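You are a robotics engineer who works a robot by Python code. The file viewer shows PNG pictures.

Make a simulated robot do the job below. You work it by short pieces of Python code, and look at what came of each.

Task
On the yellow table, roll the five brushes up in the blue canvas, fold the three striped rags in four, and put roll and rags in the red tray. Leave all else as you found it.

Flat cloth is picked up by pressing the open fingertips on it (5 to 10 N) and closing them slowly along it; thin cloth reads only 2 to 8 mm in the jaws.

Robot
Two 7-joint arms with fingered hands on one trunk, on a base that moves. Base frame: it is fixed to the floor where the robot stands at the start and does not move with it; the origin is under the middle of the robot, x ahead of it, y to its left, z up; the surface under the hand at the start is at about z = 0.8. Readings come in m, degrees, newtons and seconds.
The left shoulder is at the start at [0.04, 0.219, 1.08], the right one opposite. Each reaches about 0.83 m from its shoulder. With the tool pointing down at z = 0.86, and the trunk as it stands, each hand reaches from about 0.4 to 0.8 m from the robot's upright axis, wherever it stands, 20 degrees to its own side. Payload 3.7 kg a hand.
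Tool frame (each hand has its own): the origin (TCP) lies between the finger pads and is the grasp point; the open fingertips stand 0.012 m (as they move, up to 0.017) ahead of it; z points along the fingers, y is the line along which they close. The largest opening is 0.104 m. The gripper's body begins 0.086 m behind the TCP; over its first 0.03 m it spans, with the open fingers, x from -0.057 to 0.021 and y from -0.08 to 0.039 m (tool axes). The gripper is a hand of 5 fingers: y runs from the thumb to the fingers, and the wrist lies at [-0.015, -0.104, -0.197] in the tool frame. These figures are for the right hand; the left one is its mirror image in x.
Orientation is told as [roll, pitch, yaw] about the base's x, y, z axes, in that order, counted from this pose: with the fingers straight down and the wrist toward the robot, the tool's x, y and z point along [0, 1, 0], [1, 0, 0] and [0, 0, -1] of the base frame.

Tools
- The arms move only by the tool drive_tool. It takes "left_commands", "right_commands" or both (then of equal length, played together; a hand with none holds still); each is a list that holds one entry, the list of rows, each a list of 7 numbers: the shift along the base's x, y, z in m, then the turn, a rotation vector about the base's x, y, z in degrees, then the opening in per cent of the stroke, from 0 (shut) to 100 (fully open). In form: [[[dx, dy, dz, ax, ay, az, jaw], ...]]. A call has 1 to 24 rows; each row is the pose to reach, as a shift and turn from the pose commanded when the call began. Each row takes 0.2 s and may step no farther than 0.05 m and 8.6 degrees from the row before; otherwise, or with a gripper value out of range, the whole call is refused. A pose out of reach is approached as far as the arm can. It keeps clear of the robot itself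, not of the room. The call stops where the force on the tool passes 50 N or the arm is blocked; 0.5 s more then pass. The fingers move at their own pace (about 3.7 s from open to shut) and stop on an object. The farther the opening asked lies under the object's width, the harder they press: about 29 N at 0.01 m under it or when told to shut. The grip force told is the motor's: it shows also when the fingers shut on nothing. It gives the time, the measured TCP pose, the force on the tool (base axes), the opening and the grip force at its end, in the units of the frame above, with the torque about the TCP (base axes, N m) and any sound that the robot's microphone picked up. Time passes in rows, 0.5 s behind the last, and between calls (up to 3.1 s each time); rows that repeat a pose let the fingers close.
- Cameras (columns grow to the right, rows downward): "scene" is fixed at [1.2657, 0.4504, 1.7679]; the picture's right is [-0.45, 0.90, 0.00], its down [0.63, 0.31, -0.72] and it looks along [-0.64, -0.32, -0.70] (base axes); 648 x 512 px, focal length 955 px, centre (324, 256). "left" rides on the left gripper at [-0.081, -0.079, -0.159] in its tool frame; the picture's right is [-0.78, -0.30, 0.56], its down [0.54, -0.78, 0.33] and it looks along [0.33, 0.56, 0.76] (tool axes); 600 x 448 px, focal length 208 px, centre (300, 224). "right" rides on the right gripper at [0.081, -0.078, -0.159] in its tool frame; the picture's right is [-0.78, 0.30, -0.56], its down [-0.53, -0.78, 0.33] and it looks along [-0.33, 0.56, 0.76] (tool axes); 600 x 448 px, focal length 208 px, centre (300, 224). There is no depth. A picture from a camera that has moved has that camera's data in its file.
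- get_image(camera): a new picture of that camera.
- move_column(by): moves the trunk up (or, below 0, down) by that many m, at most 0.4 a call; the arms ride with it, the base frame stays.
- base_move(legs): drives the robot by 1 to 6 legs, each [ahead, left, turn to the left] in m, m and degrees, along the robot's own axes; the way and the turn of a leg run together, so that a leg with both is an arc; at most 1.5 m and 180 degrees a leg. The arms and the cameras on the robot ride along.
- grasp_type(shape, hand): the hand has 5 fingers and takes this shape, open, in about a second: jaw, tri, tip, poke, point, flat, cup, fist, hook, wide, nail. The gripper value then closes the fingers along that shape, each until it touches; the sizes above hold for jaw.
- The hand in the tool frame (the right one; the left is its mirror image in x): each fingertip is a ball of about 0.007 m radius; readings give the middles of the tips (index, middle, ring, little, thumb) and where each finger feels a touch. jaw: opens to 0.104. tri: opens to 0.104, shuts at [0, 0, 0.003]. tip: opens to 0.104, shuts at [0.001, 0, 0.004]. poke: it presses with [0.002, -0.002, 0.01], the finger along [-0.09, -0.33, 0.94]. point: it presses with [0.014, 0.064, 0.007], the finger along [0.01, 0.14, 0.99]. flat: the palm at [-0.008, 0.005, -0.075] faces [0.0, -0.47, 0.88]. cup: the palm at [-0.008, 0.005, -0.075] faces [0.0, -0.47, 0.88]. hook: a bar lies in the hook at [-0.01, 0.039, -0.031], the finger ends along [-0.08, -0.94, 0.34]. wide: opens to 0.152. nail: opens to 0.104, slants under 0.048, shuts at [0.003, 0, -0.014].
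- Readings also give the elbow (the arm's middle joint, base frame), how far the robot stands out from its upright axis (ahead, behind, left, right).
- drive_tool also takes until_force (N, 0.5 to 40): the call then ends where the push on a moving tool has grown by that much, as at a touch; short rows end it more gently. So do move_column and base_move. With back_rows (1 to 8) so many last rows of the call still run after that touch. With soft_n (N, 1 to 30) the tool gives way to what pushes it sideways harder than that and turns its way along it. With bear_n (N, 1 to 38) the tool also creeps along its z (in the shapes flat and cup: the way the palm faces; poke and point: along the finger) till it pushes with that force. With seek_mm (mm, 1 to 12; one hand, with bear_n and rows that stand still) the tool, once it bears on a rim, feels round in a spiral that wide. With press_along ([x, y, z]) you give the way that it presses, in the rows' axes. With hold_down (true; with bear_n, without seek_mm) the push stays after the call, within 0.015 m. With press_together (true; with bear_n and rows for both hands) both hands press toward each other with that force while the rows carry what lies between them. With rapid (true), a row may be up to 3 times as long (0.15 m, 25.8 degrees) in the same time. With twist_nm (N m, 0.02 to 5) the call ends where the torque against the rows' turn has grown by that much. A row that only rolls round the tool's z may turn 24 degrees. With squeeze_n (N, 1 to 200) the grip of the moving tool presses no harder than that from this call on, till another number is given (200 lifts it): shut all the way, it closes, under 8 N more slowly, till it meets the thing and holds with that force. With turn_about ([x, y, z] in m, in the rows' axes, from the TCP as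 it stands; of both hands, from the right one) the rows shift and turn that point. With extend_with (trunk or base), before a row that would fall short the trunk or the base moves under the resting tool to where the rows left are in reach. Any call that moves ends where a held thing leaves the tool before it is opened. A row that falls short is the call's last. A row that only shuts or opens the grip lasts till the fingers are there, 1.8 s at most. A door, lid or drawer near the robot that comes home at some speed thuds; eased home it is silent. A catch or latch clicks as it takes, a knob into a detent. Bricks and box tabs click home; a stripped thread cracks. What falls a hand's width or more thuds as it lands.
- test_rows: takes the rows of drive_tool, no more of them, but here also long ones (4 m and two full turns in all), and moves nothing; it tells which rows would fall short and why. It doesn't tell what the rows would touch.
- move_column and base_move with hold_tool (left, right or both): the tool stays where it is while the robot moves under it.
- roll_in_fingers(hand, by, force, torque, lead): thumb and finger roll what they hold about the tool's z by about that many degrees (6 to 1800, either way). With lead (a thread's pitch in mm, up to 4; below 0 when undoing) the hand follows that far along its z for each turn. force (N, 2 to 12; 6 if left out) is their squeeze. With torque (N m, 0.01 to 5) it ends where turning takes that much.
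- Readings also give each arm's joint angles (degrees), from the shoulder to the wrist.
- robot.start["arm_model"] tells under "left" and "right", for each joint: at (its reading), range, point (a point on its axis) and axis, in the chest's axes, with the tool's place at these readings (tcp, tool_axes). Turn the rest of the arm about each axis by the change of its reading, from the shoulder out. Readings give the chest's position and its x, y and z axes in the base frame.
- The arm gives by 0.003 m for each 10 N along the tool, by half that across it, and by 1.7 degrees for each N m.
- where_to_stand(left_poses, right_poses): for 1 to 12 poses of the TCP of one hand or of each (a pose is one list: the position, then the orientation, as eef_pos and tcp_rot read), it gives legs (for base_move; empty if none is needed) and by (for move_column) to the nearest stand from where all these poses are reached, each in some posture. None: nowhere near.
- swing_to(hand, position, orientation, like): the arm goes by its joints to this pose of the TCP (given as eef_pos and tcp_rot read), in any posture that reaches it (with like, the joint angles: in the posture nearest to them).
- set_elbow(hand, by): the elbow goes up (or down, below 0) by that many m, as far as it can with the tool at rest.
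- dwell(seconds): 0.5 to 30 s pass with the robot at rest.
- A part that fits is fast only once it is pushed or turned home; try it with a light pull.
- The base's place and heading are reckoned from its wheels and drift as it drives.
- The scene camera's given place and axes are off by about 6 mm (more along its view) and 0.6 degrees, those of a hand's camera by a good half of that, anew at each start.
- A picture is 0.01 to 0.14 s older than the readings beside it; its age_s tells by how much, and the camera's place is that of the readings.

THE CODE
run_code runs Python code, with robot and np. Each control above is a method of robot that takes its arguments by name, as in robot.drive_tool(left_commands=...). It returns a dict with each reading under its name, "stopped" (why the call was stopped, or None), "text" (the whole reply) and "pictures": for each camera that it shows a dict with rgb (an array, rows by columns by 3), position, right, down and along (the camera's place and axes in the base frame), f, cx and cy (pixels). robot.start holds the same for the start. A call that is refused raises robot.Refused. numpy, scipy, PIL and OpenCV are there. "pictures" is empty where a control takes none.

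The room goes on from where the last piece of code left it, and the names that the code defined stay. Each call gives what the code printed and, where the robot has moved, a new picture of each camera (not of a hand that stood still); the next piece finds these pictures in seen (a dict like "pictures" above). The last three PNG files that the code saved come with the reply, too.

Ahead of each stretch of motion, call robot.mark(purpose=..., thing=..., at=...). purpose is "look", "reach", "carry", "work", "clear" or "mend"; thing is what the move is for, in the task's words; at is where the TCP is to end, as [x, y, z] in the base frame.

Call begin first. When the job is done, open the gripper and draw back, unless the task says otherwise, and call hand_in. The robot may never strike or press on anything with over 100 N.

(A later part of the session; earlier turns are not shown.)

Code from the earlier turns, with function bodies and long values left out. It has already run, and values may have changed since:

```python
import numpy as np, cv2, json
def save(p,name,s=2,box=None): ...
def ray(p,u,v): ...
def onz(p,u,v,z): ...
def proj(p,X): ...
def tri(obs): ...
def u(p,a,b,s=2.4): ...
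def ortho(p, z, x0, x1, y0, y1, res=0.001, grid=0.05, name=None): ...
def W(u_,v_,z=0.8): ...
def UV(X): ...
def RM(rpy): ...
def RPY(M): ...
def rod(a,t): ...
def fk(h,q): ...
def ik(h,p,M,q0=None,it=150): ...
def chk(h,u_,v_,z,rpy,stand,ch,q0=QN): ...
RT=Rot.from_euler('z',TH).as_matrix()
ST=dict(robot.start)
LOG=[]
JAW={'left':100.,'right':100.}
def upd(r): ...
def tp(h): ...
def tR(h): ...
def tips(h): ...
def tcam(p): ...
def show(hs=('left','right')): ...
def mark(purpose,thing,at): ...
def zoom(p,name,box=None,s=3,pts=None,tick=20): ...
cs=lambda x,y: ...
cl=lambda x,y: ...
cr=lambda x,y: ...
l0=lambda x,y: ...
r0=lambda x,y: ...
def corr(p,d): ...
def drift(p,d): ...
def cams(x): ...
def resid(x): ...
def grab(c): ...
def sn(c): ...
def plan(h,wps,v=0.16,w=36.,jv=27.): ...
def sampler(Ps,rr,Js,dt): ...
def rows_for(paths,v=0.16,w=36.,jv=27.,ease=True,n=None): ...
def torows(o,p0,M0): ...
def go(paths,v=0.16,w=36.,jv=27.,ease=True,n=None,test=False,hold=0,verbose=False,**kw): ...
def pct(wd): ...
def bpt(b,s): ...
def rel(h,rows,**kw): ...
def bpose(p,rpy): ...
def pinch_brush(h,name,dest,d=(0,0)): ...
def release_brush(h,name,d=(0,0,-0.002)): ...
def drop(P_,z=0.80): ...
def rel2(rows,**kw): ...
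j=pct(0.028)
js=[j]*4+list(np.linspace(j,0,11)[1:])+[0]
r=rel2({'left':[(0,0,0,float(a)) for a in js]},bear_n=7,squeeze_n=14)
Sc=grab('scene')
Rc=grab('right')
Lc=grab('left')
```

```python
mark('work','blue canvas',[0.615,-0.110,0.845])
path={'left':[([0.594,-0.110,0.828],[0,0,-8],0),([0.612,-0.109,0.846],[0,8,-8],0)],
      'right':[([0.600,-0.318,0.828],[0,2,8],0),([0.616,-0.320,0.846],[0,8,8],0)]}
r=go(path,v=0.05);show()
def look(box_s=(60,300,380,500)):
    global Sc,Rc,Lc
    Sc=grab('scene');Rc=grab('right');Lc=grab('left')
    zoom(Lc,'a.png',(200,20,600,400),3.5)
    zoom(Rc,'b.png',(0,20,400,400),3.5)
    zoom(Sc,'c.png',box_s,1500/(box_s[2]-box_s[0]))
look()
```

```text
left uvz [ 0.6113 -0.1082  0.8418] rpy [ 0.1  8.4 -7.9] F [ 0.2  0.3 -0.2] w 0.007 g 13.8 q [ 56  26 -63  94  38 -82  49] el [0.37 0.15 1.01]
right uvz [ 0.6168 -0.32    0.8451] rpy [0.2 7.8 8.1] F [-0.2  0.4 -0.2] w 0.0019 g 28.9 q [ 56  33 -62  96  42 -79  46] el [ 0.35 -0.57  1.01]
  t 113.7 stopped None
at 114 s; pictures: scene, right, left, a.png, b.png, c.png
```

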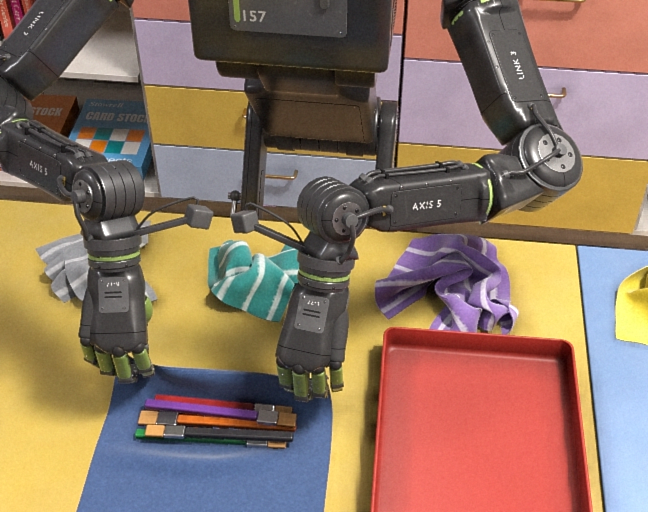

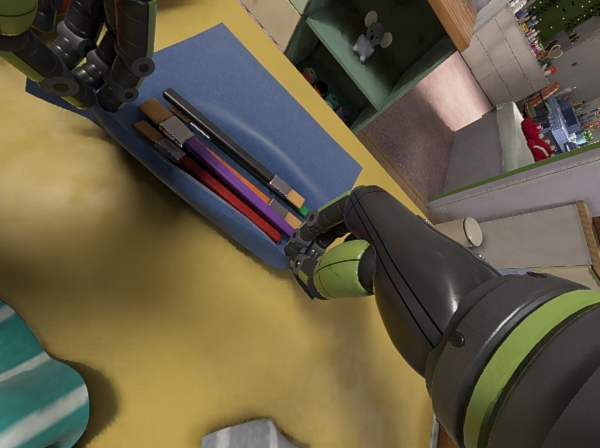

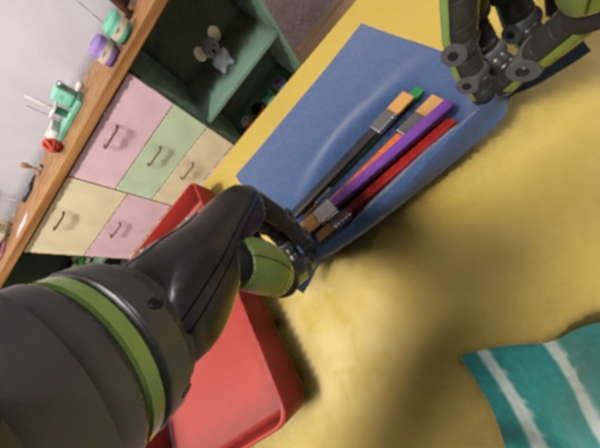

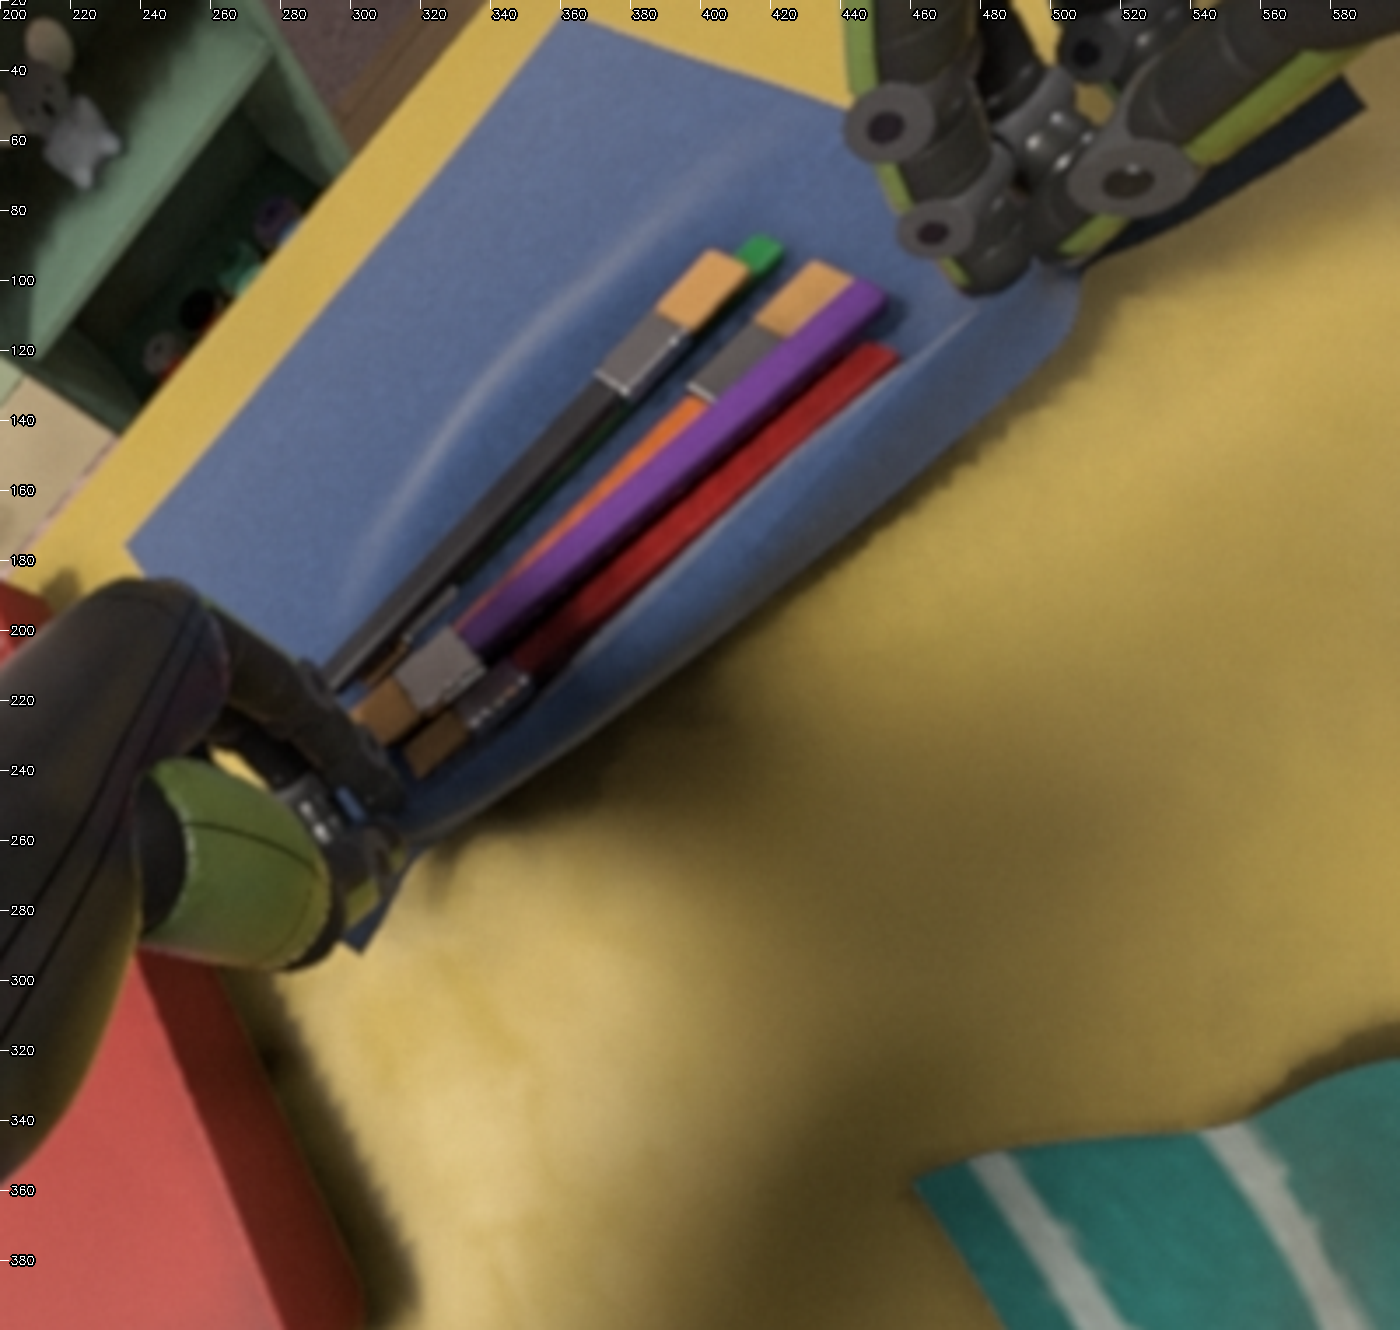

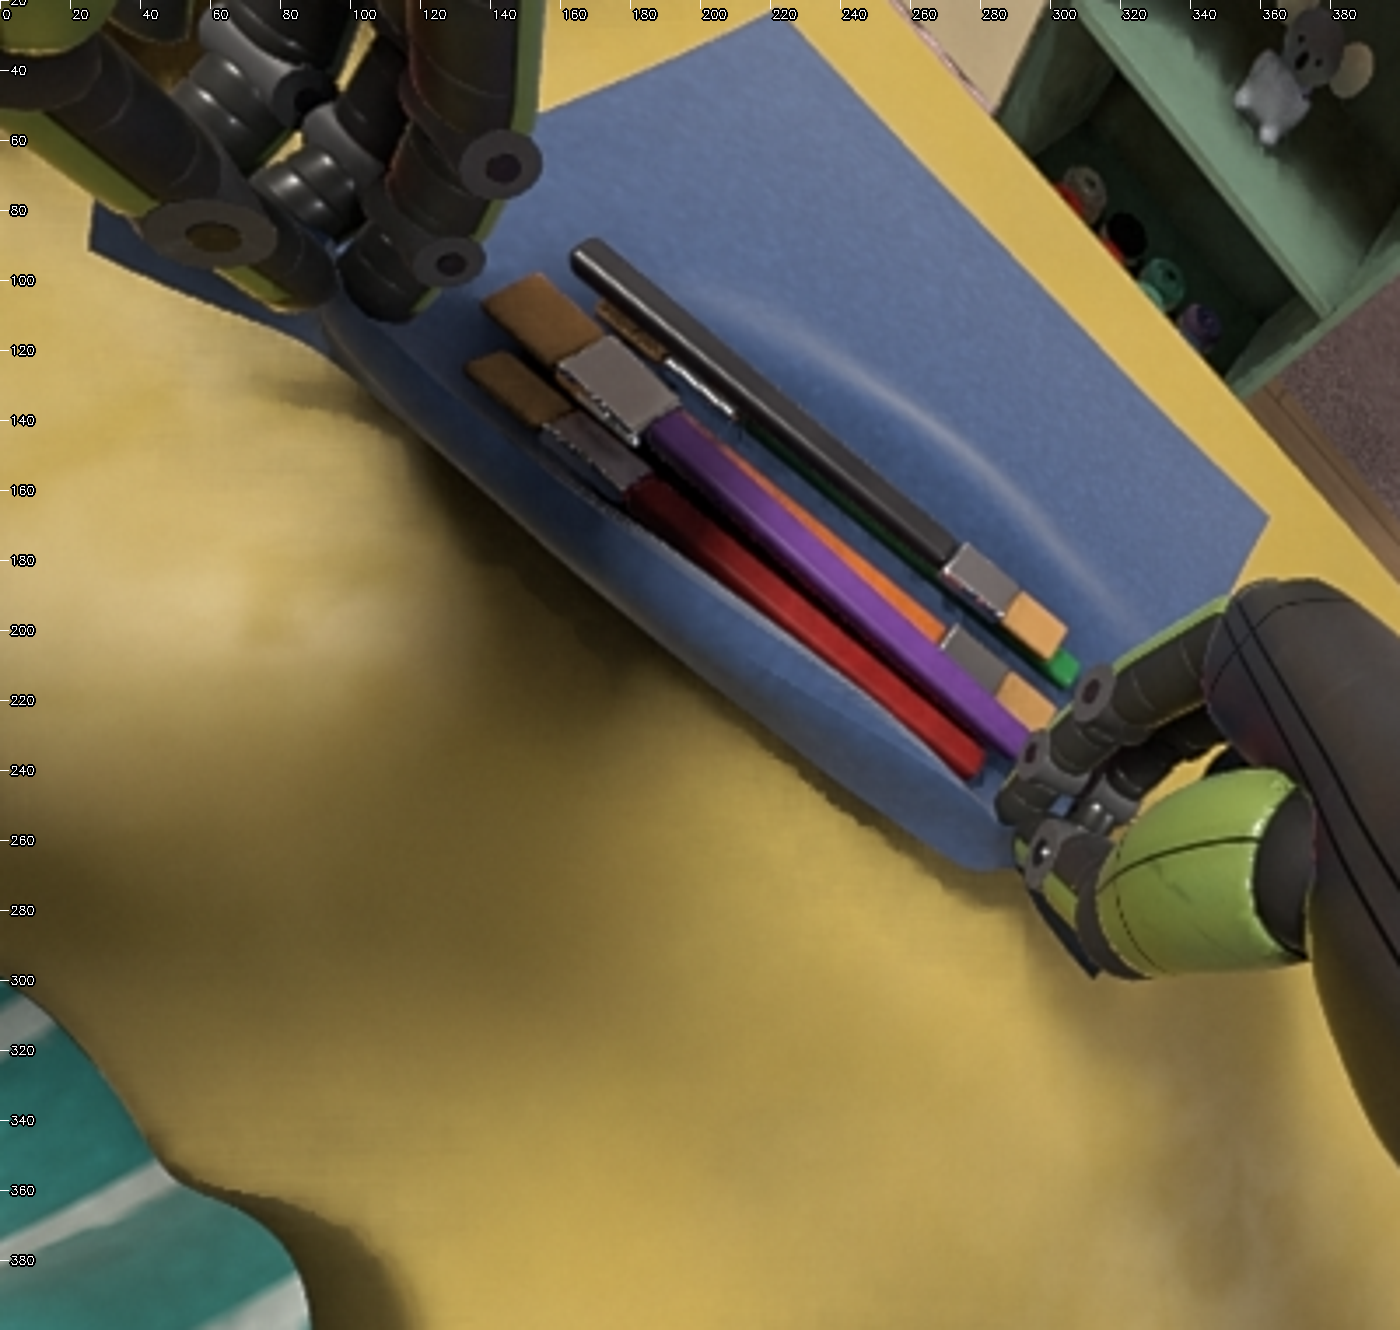

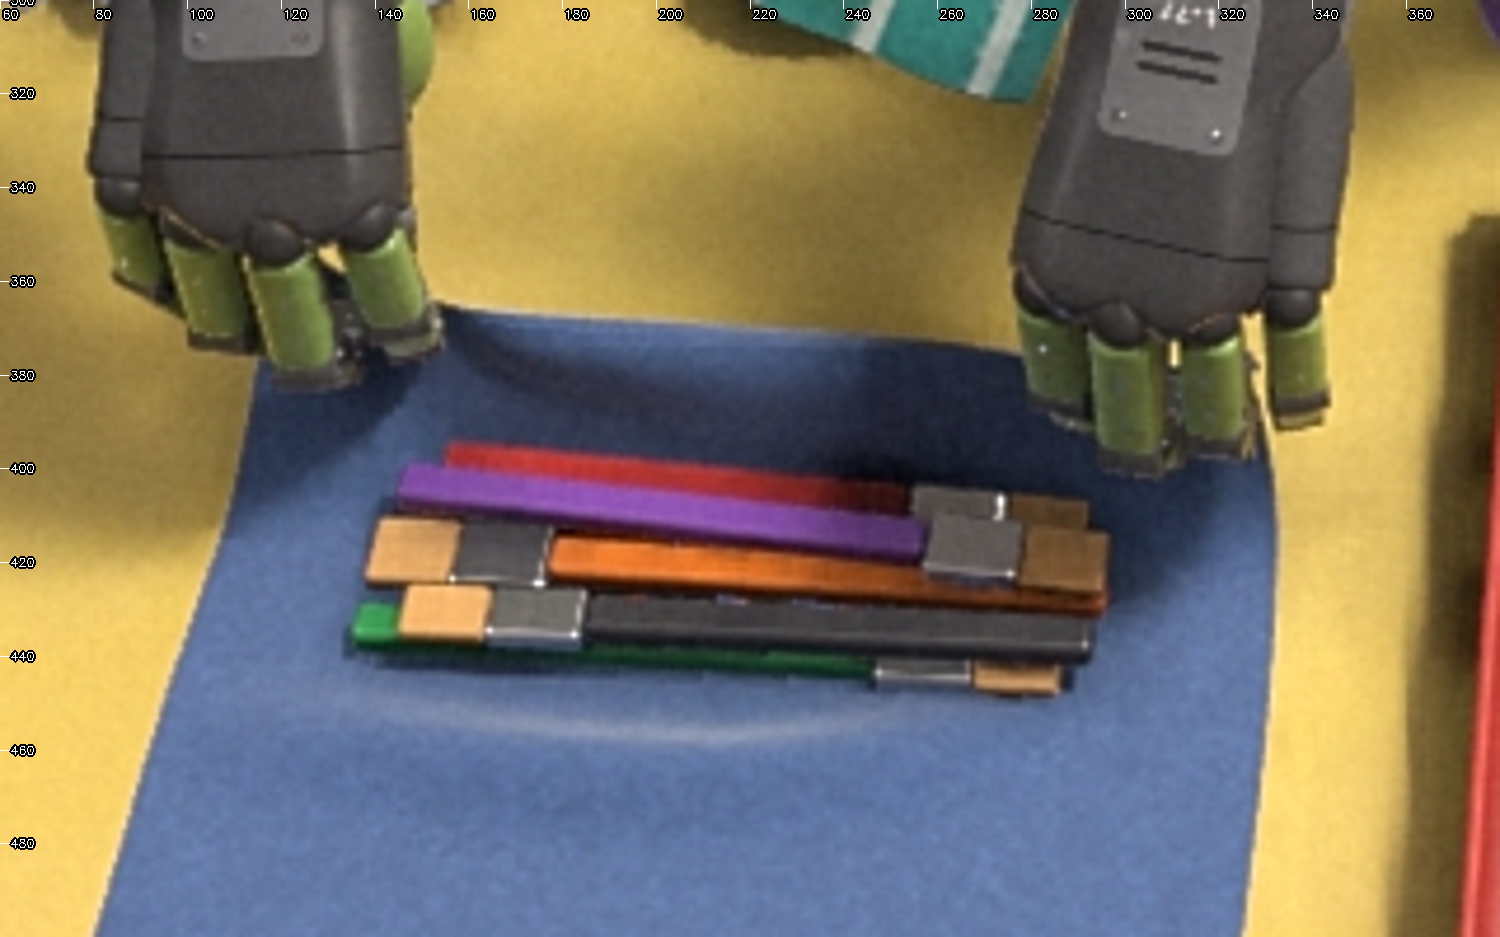

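```python
mark('work','blue canvas',[0.685,-0.11,0.84])
path={'left':[([0.645,-0.108,0.855],[0,18,-8],0),([0.682,-0.108,0.843],[0,28,-8],0)],
      'right':[([0.648,-0.321,0.856],[0,18,8],0),([0.685,-0.321,0.843],[0,28,8],0)]}
r=go(path,v=0.05,test=True)
if 'every row' in r['text']:
    r=go(path,v=0.05);show();look()
```

```text
9 rows: every row is in reach
left fingertips at the last pose, as now bent (base frame): [[0.689, 0.119, 0.835], [0.683, 0.136, 0.837], [0.679, 0.152, 0.84], [0.683, 0.168, 0.849], [0.678, 0.123, 0.844]]
right fingertips at the last pose, as now bent (base frame): [[0.753, -0.065, 0.835], [0.761, -0.083, 0.837], [0.767, -0.099, 0.841], [0.781, -0.11, 0.851], [0.752, -0.074, 0.843]]
left uvz [ 0.6822 -0.1081  0.8421] rpy [ 0.  28.1 -8. ] F [0.1 0.2 0. ] w 0.007 g 14.3 q [ 70   6 -60  44  53 -85  24] el [0.42 0.05 1.06]
right uvz [ 0.6848 -0.3201  0.843 ] rpy [ 0.  28.   8.1] F [ 0.3  0.4 -0.3] w 0.0016 g 28.9 q [ 70  12 -61  47  56 -85  21] el [ 0.42 -0.46  1.06]
  t 116.0 stopped None
at 116 s; pictures: scene, right, left, a.png, b.png, c.png
```

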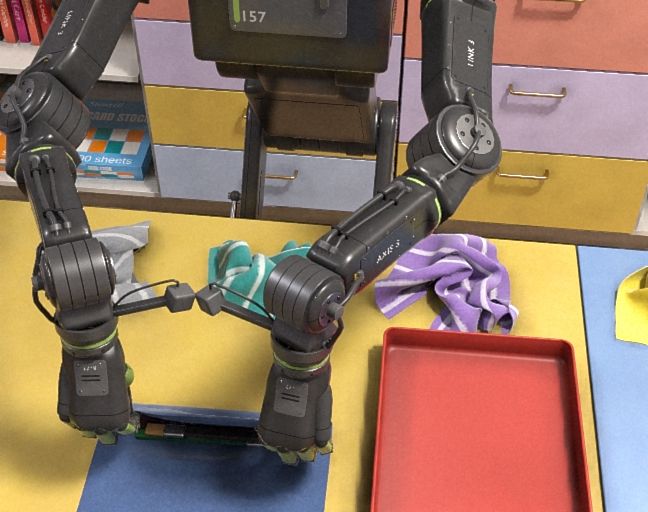

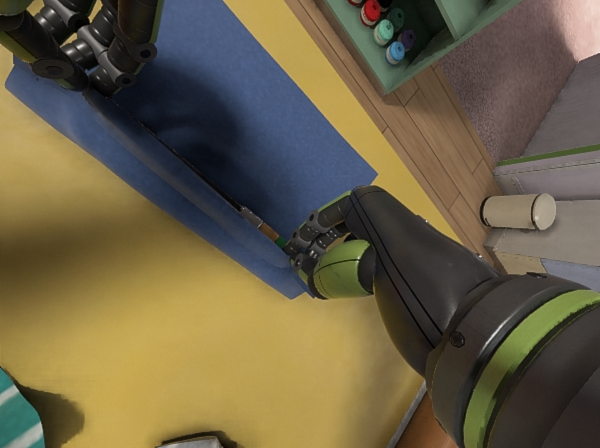

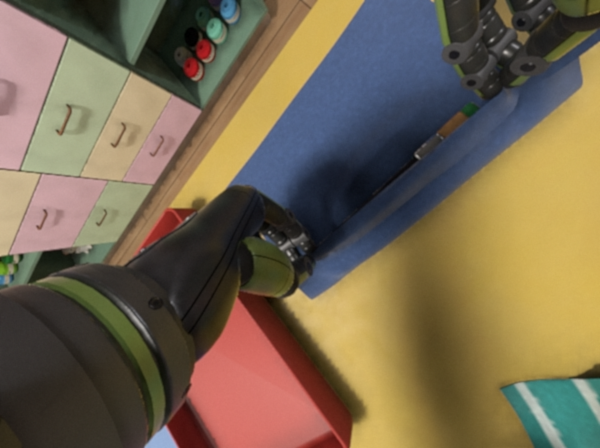

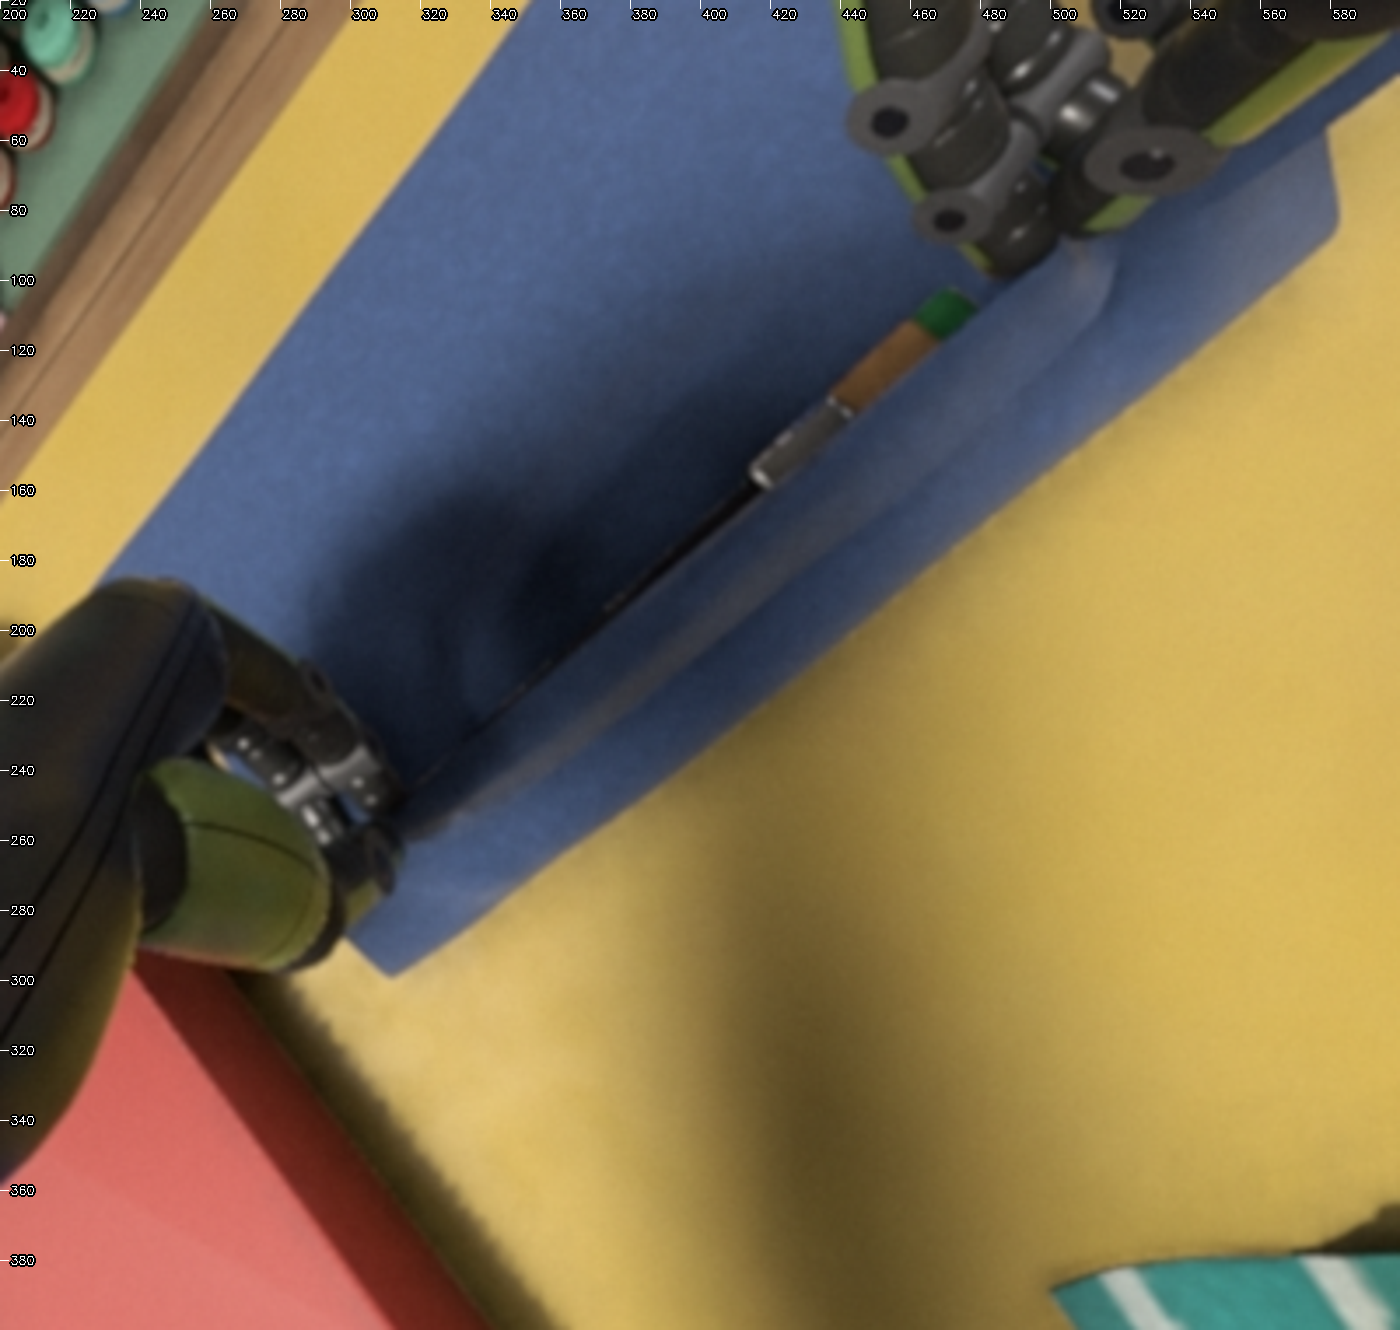

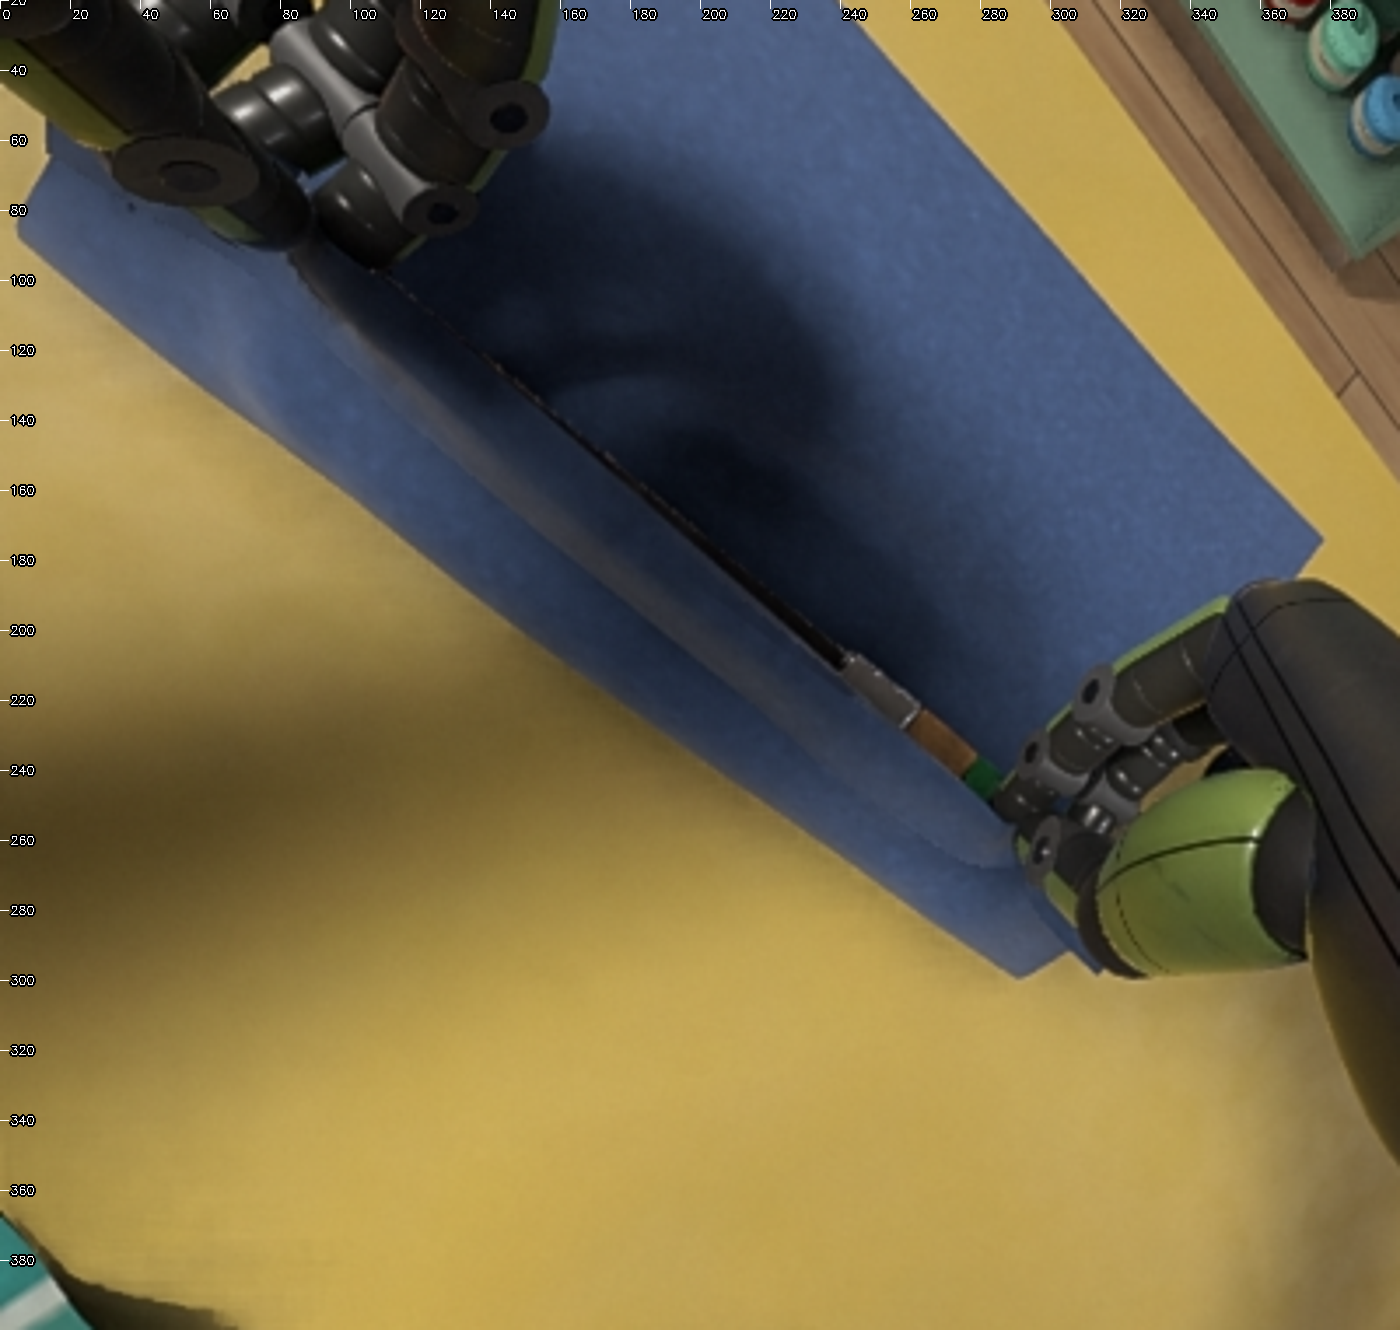

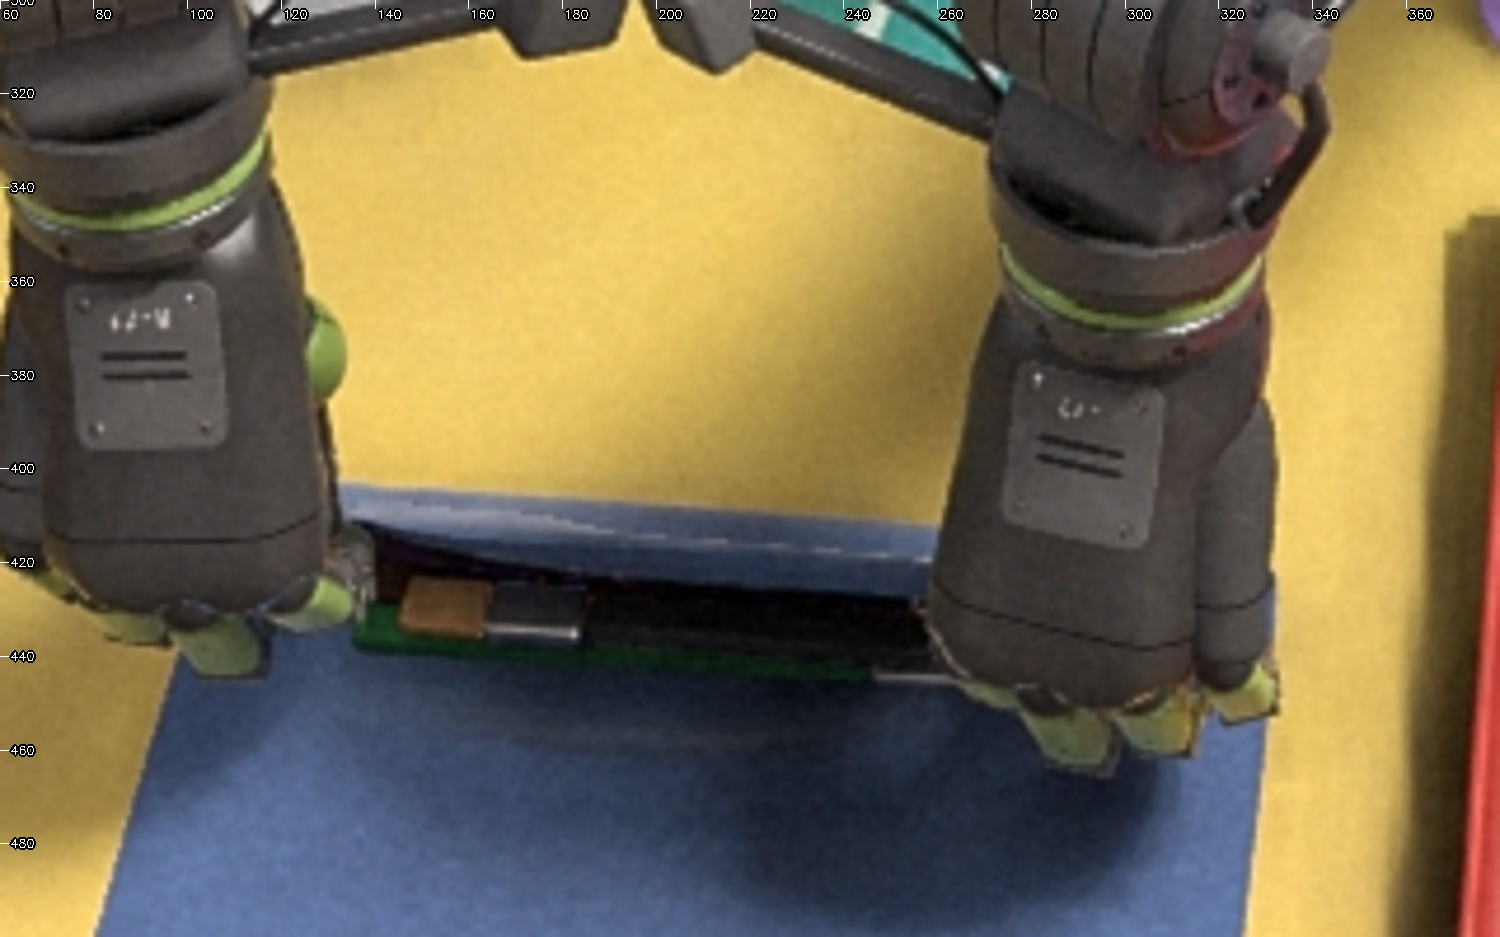

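```python
mark('work','blue canvas',[0.714,-0.108,0.818])
path={'left':[([0.702,-0.107,0.834],[-3,28,-6],0),([0.714,-0.107,0.819],[-4,26,-5],0)],
      'right':[([0.705,-0.322,0.834],[3,28,6],0),([0.717,-0.322,0.819],[4,26,5],0)]}
r=go(path,v=0.04,test=True)
if 'every row' in r['text']:
    r=go(path,v=0.04);show();look((40,330,380,512))
```

```text
7 rows: every row is in reach
left fingertips at the last pose, as now bent (base frame): [[0.719, 0.131, 0.812], [0.712, 0.147, 0.814], [0.706, 0.163, 0.815], [0.709, 0.18, 0.824], [0.707, 0.135, 0.82]]
right fingertips at the last pose, as now bent (base frame): [[0.785, -0.056, 0.812], [0.791, -0.074, 0.812], [0.796, -0.091, 0.816], [0.809, -0.104, 0.825], [0.784, -0.065, 0.819]]
left uvz [ 0.7154 -0.1074  0.8189] rpy [-4.  26.  -4.9] F [0.3 0.1 0.2] w 0.007 g 14.1 q [ 73  -1 -58  23  54 -74  17] el [0.43 0.01 1.08]
right uvz [ 0.7166 -0.3228  0.8184] rpy [ 3.7 26.1  5. ] F [ 0.1  0.3 -0.1] w 0.0016 g 29.2 q [ 72   6 -59  28  56 -75  15] el [ 0.43 -0.43  1.07]
  t 118.6 stopped None
at 119 s; pictures: scene, right, left, a.png, b.png, c.png
```

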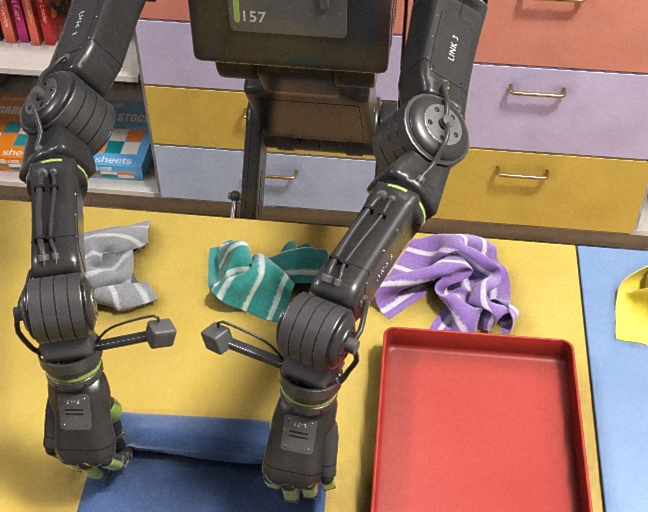

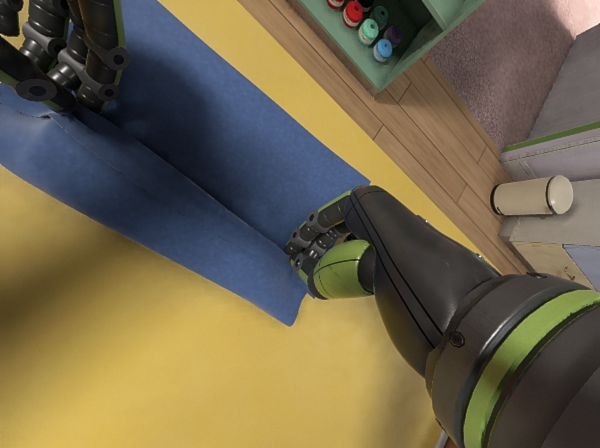

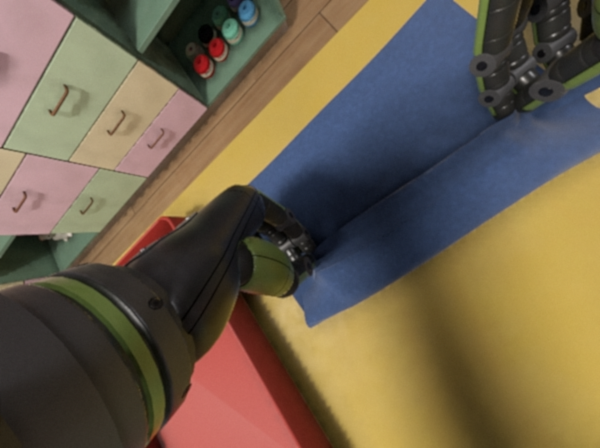

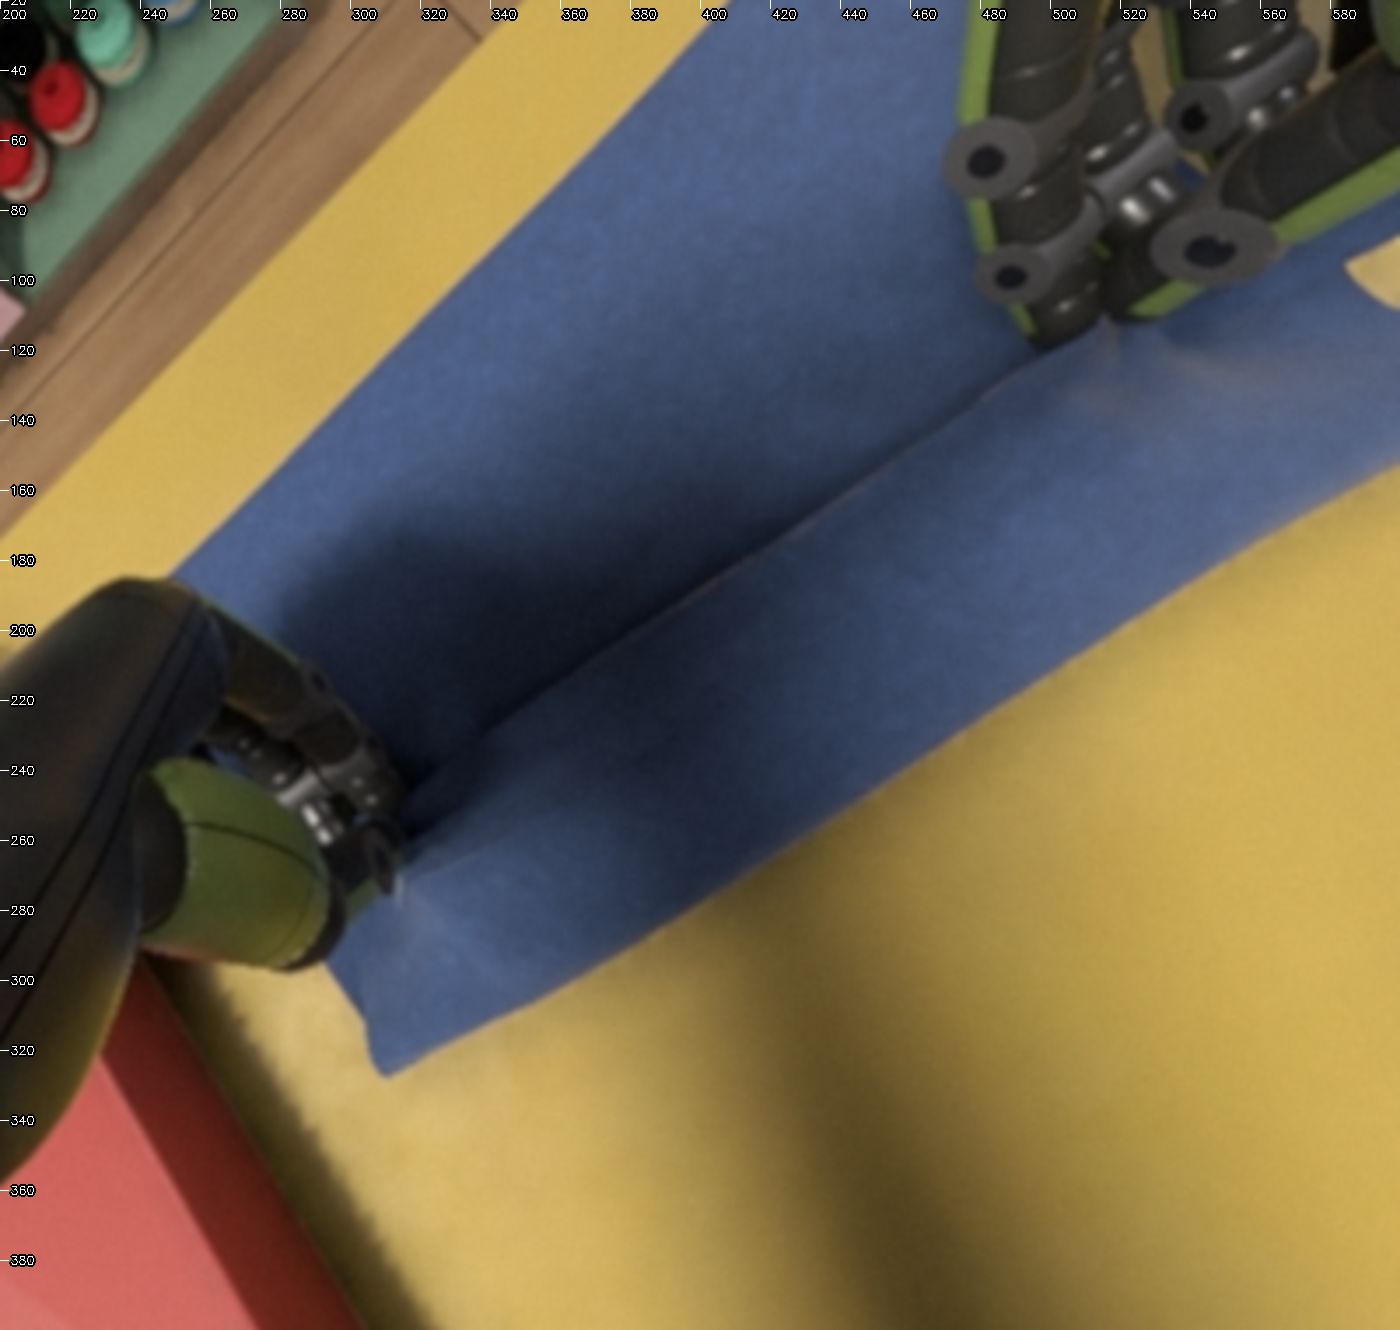

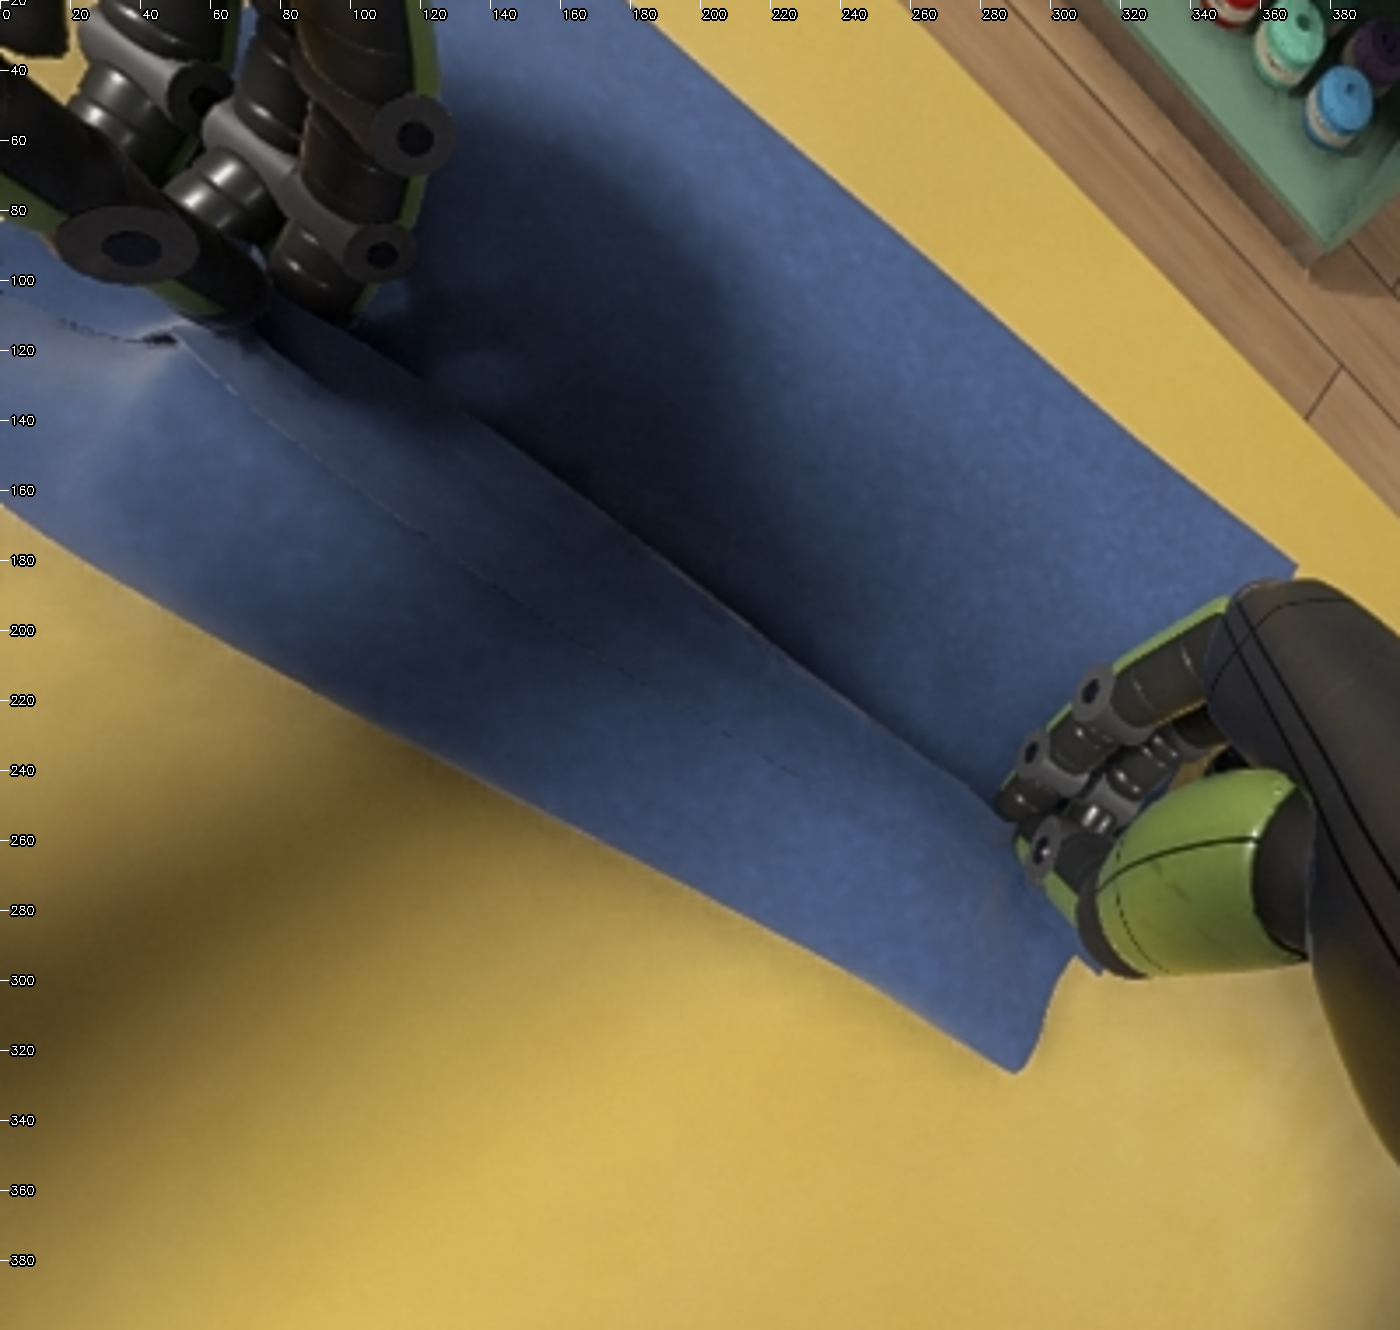

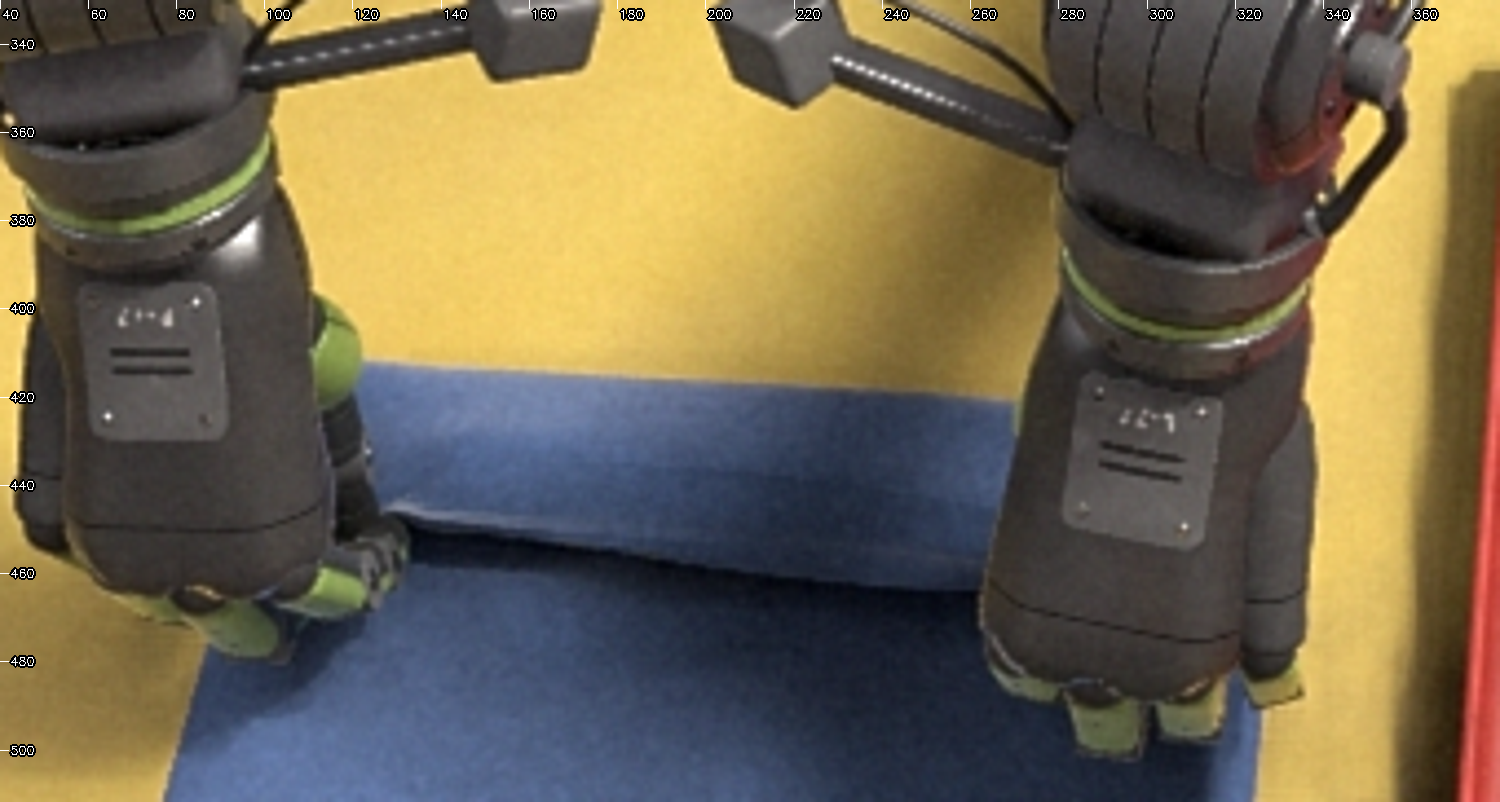

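```python
mark('clear','blue canvas',[0.70,-0.10,0.88])
j=pct(0.022)
r=rel2({h:[(0,0,0,pct(0.012)),(0,0,0.002,pct(0.018)),(0.001,0,0.005,j),(0.003,0,0.010,j),(0.005,0,0.018,j)] for h in('left','right')});show()
path={'left':[([0.715,-0.10,0.86],[-4,18,-5],None),([0.62,0.0,0.90],[0,0,-15],None)],
      'right':[([0.716,-0.325,0.86],[4,18,5],pct(0.03)),([0.66,-0.33,0.90],[0,-5,0],pct(0.07))]}
r=go(path,v=0.15);show();look((40,330,380,512))
```

```text
left uvz [ 0.7206 -0.1074  0.8366] rpy [-4.  26.  -4.9] F [0.3 0.1 0. ] w 0.0205 g 0.0 q [ 75  -2 -57  20  54 -75  16] el [0.43 0.   1.09]
right uvz [ 0.7216 -0.322   0.8366] rpy [ 3.9 26.1  5.1] F [ 0.1 -0.  -0.1] w 0.0211 g 0.1 q [ 74   5 -58  27  56 -76  14] el [ 0.43 -0.42  1.08]
  t 121.0 stopped None
left uvz [0.6182 0.001  0.9009] rpy [ -0.1   0.  -15.1] F [0.5 0.2 0.3] w 0.0205 g 0.1 q [ 59  48 -61 105  50 -69  37] el [0.32 0.25 1.06]
right uvz [ 0.6595 -0.3294  0.9003] rpy [-0.1 -4.7 -0.4] F [0.1 0.1 0.2] w 0.0702 g 0.1 q [ 60  34 -62  99  32 -79  56] el [ 0.36 -0.57  1.03]
  t 124.1 stopped None
at 124 s; pictures: scene, right, left, a.png, b.png, c.png
```

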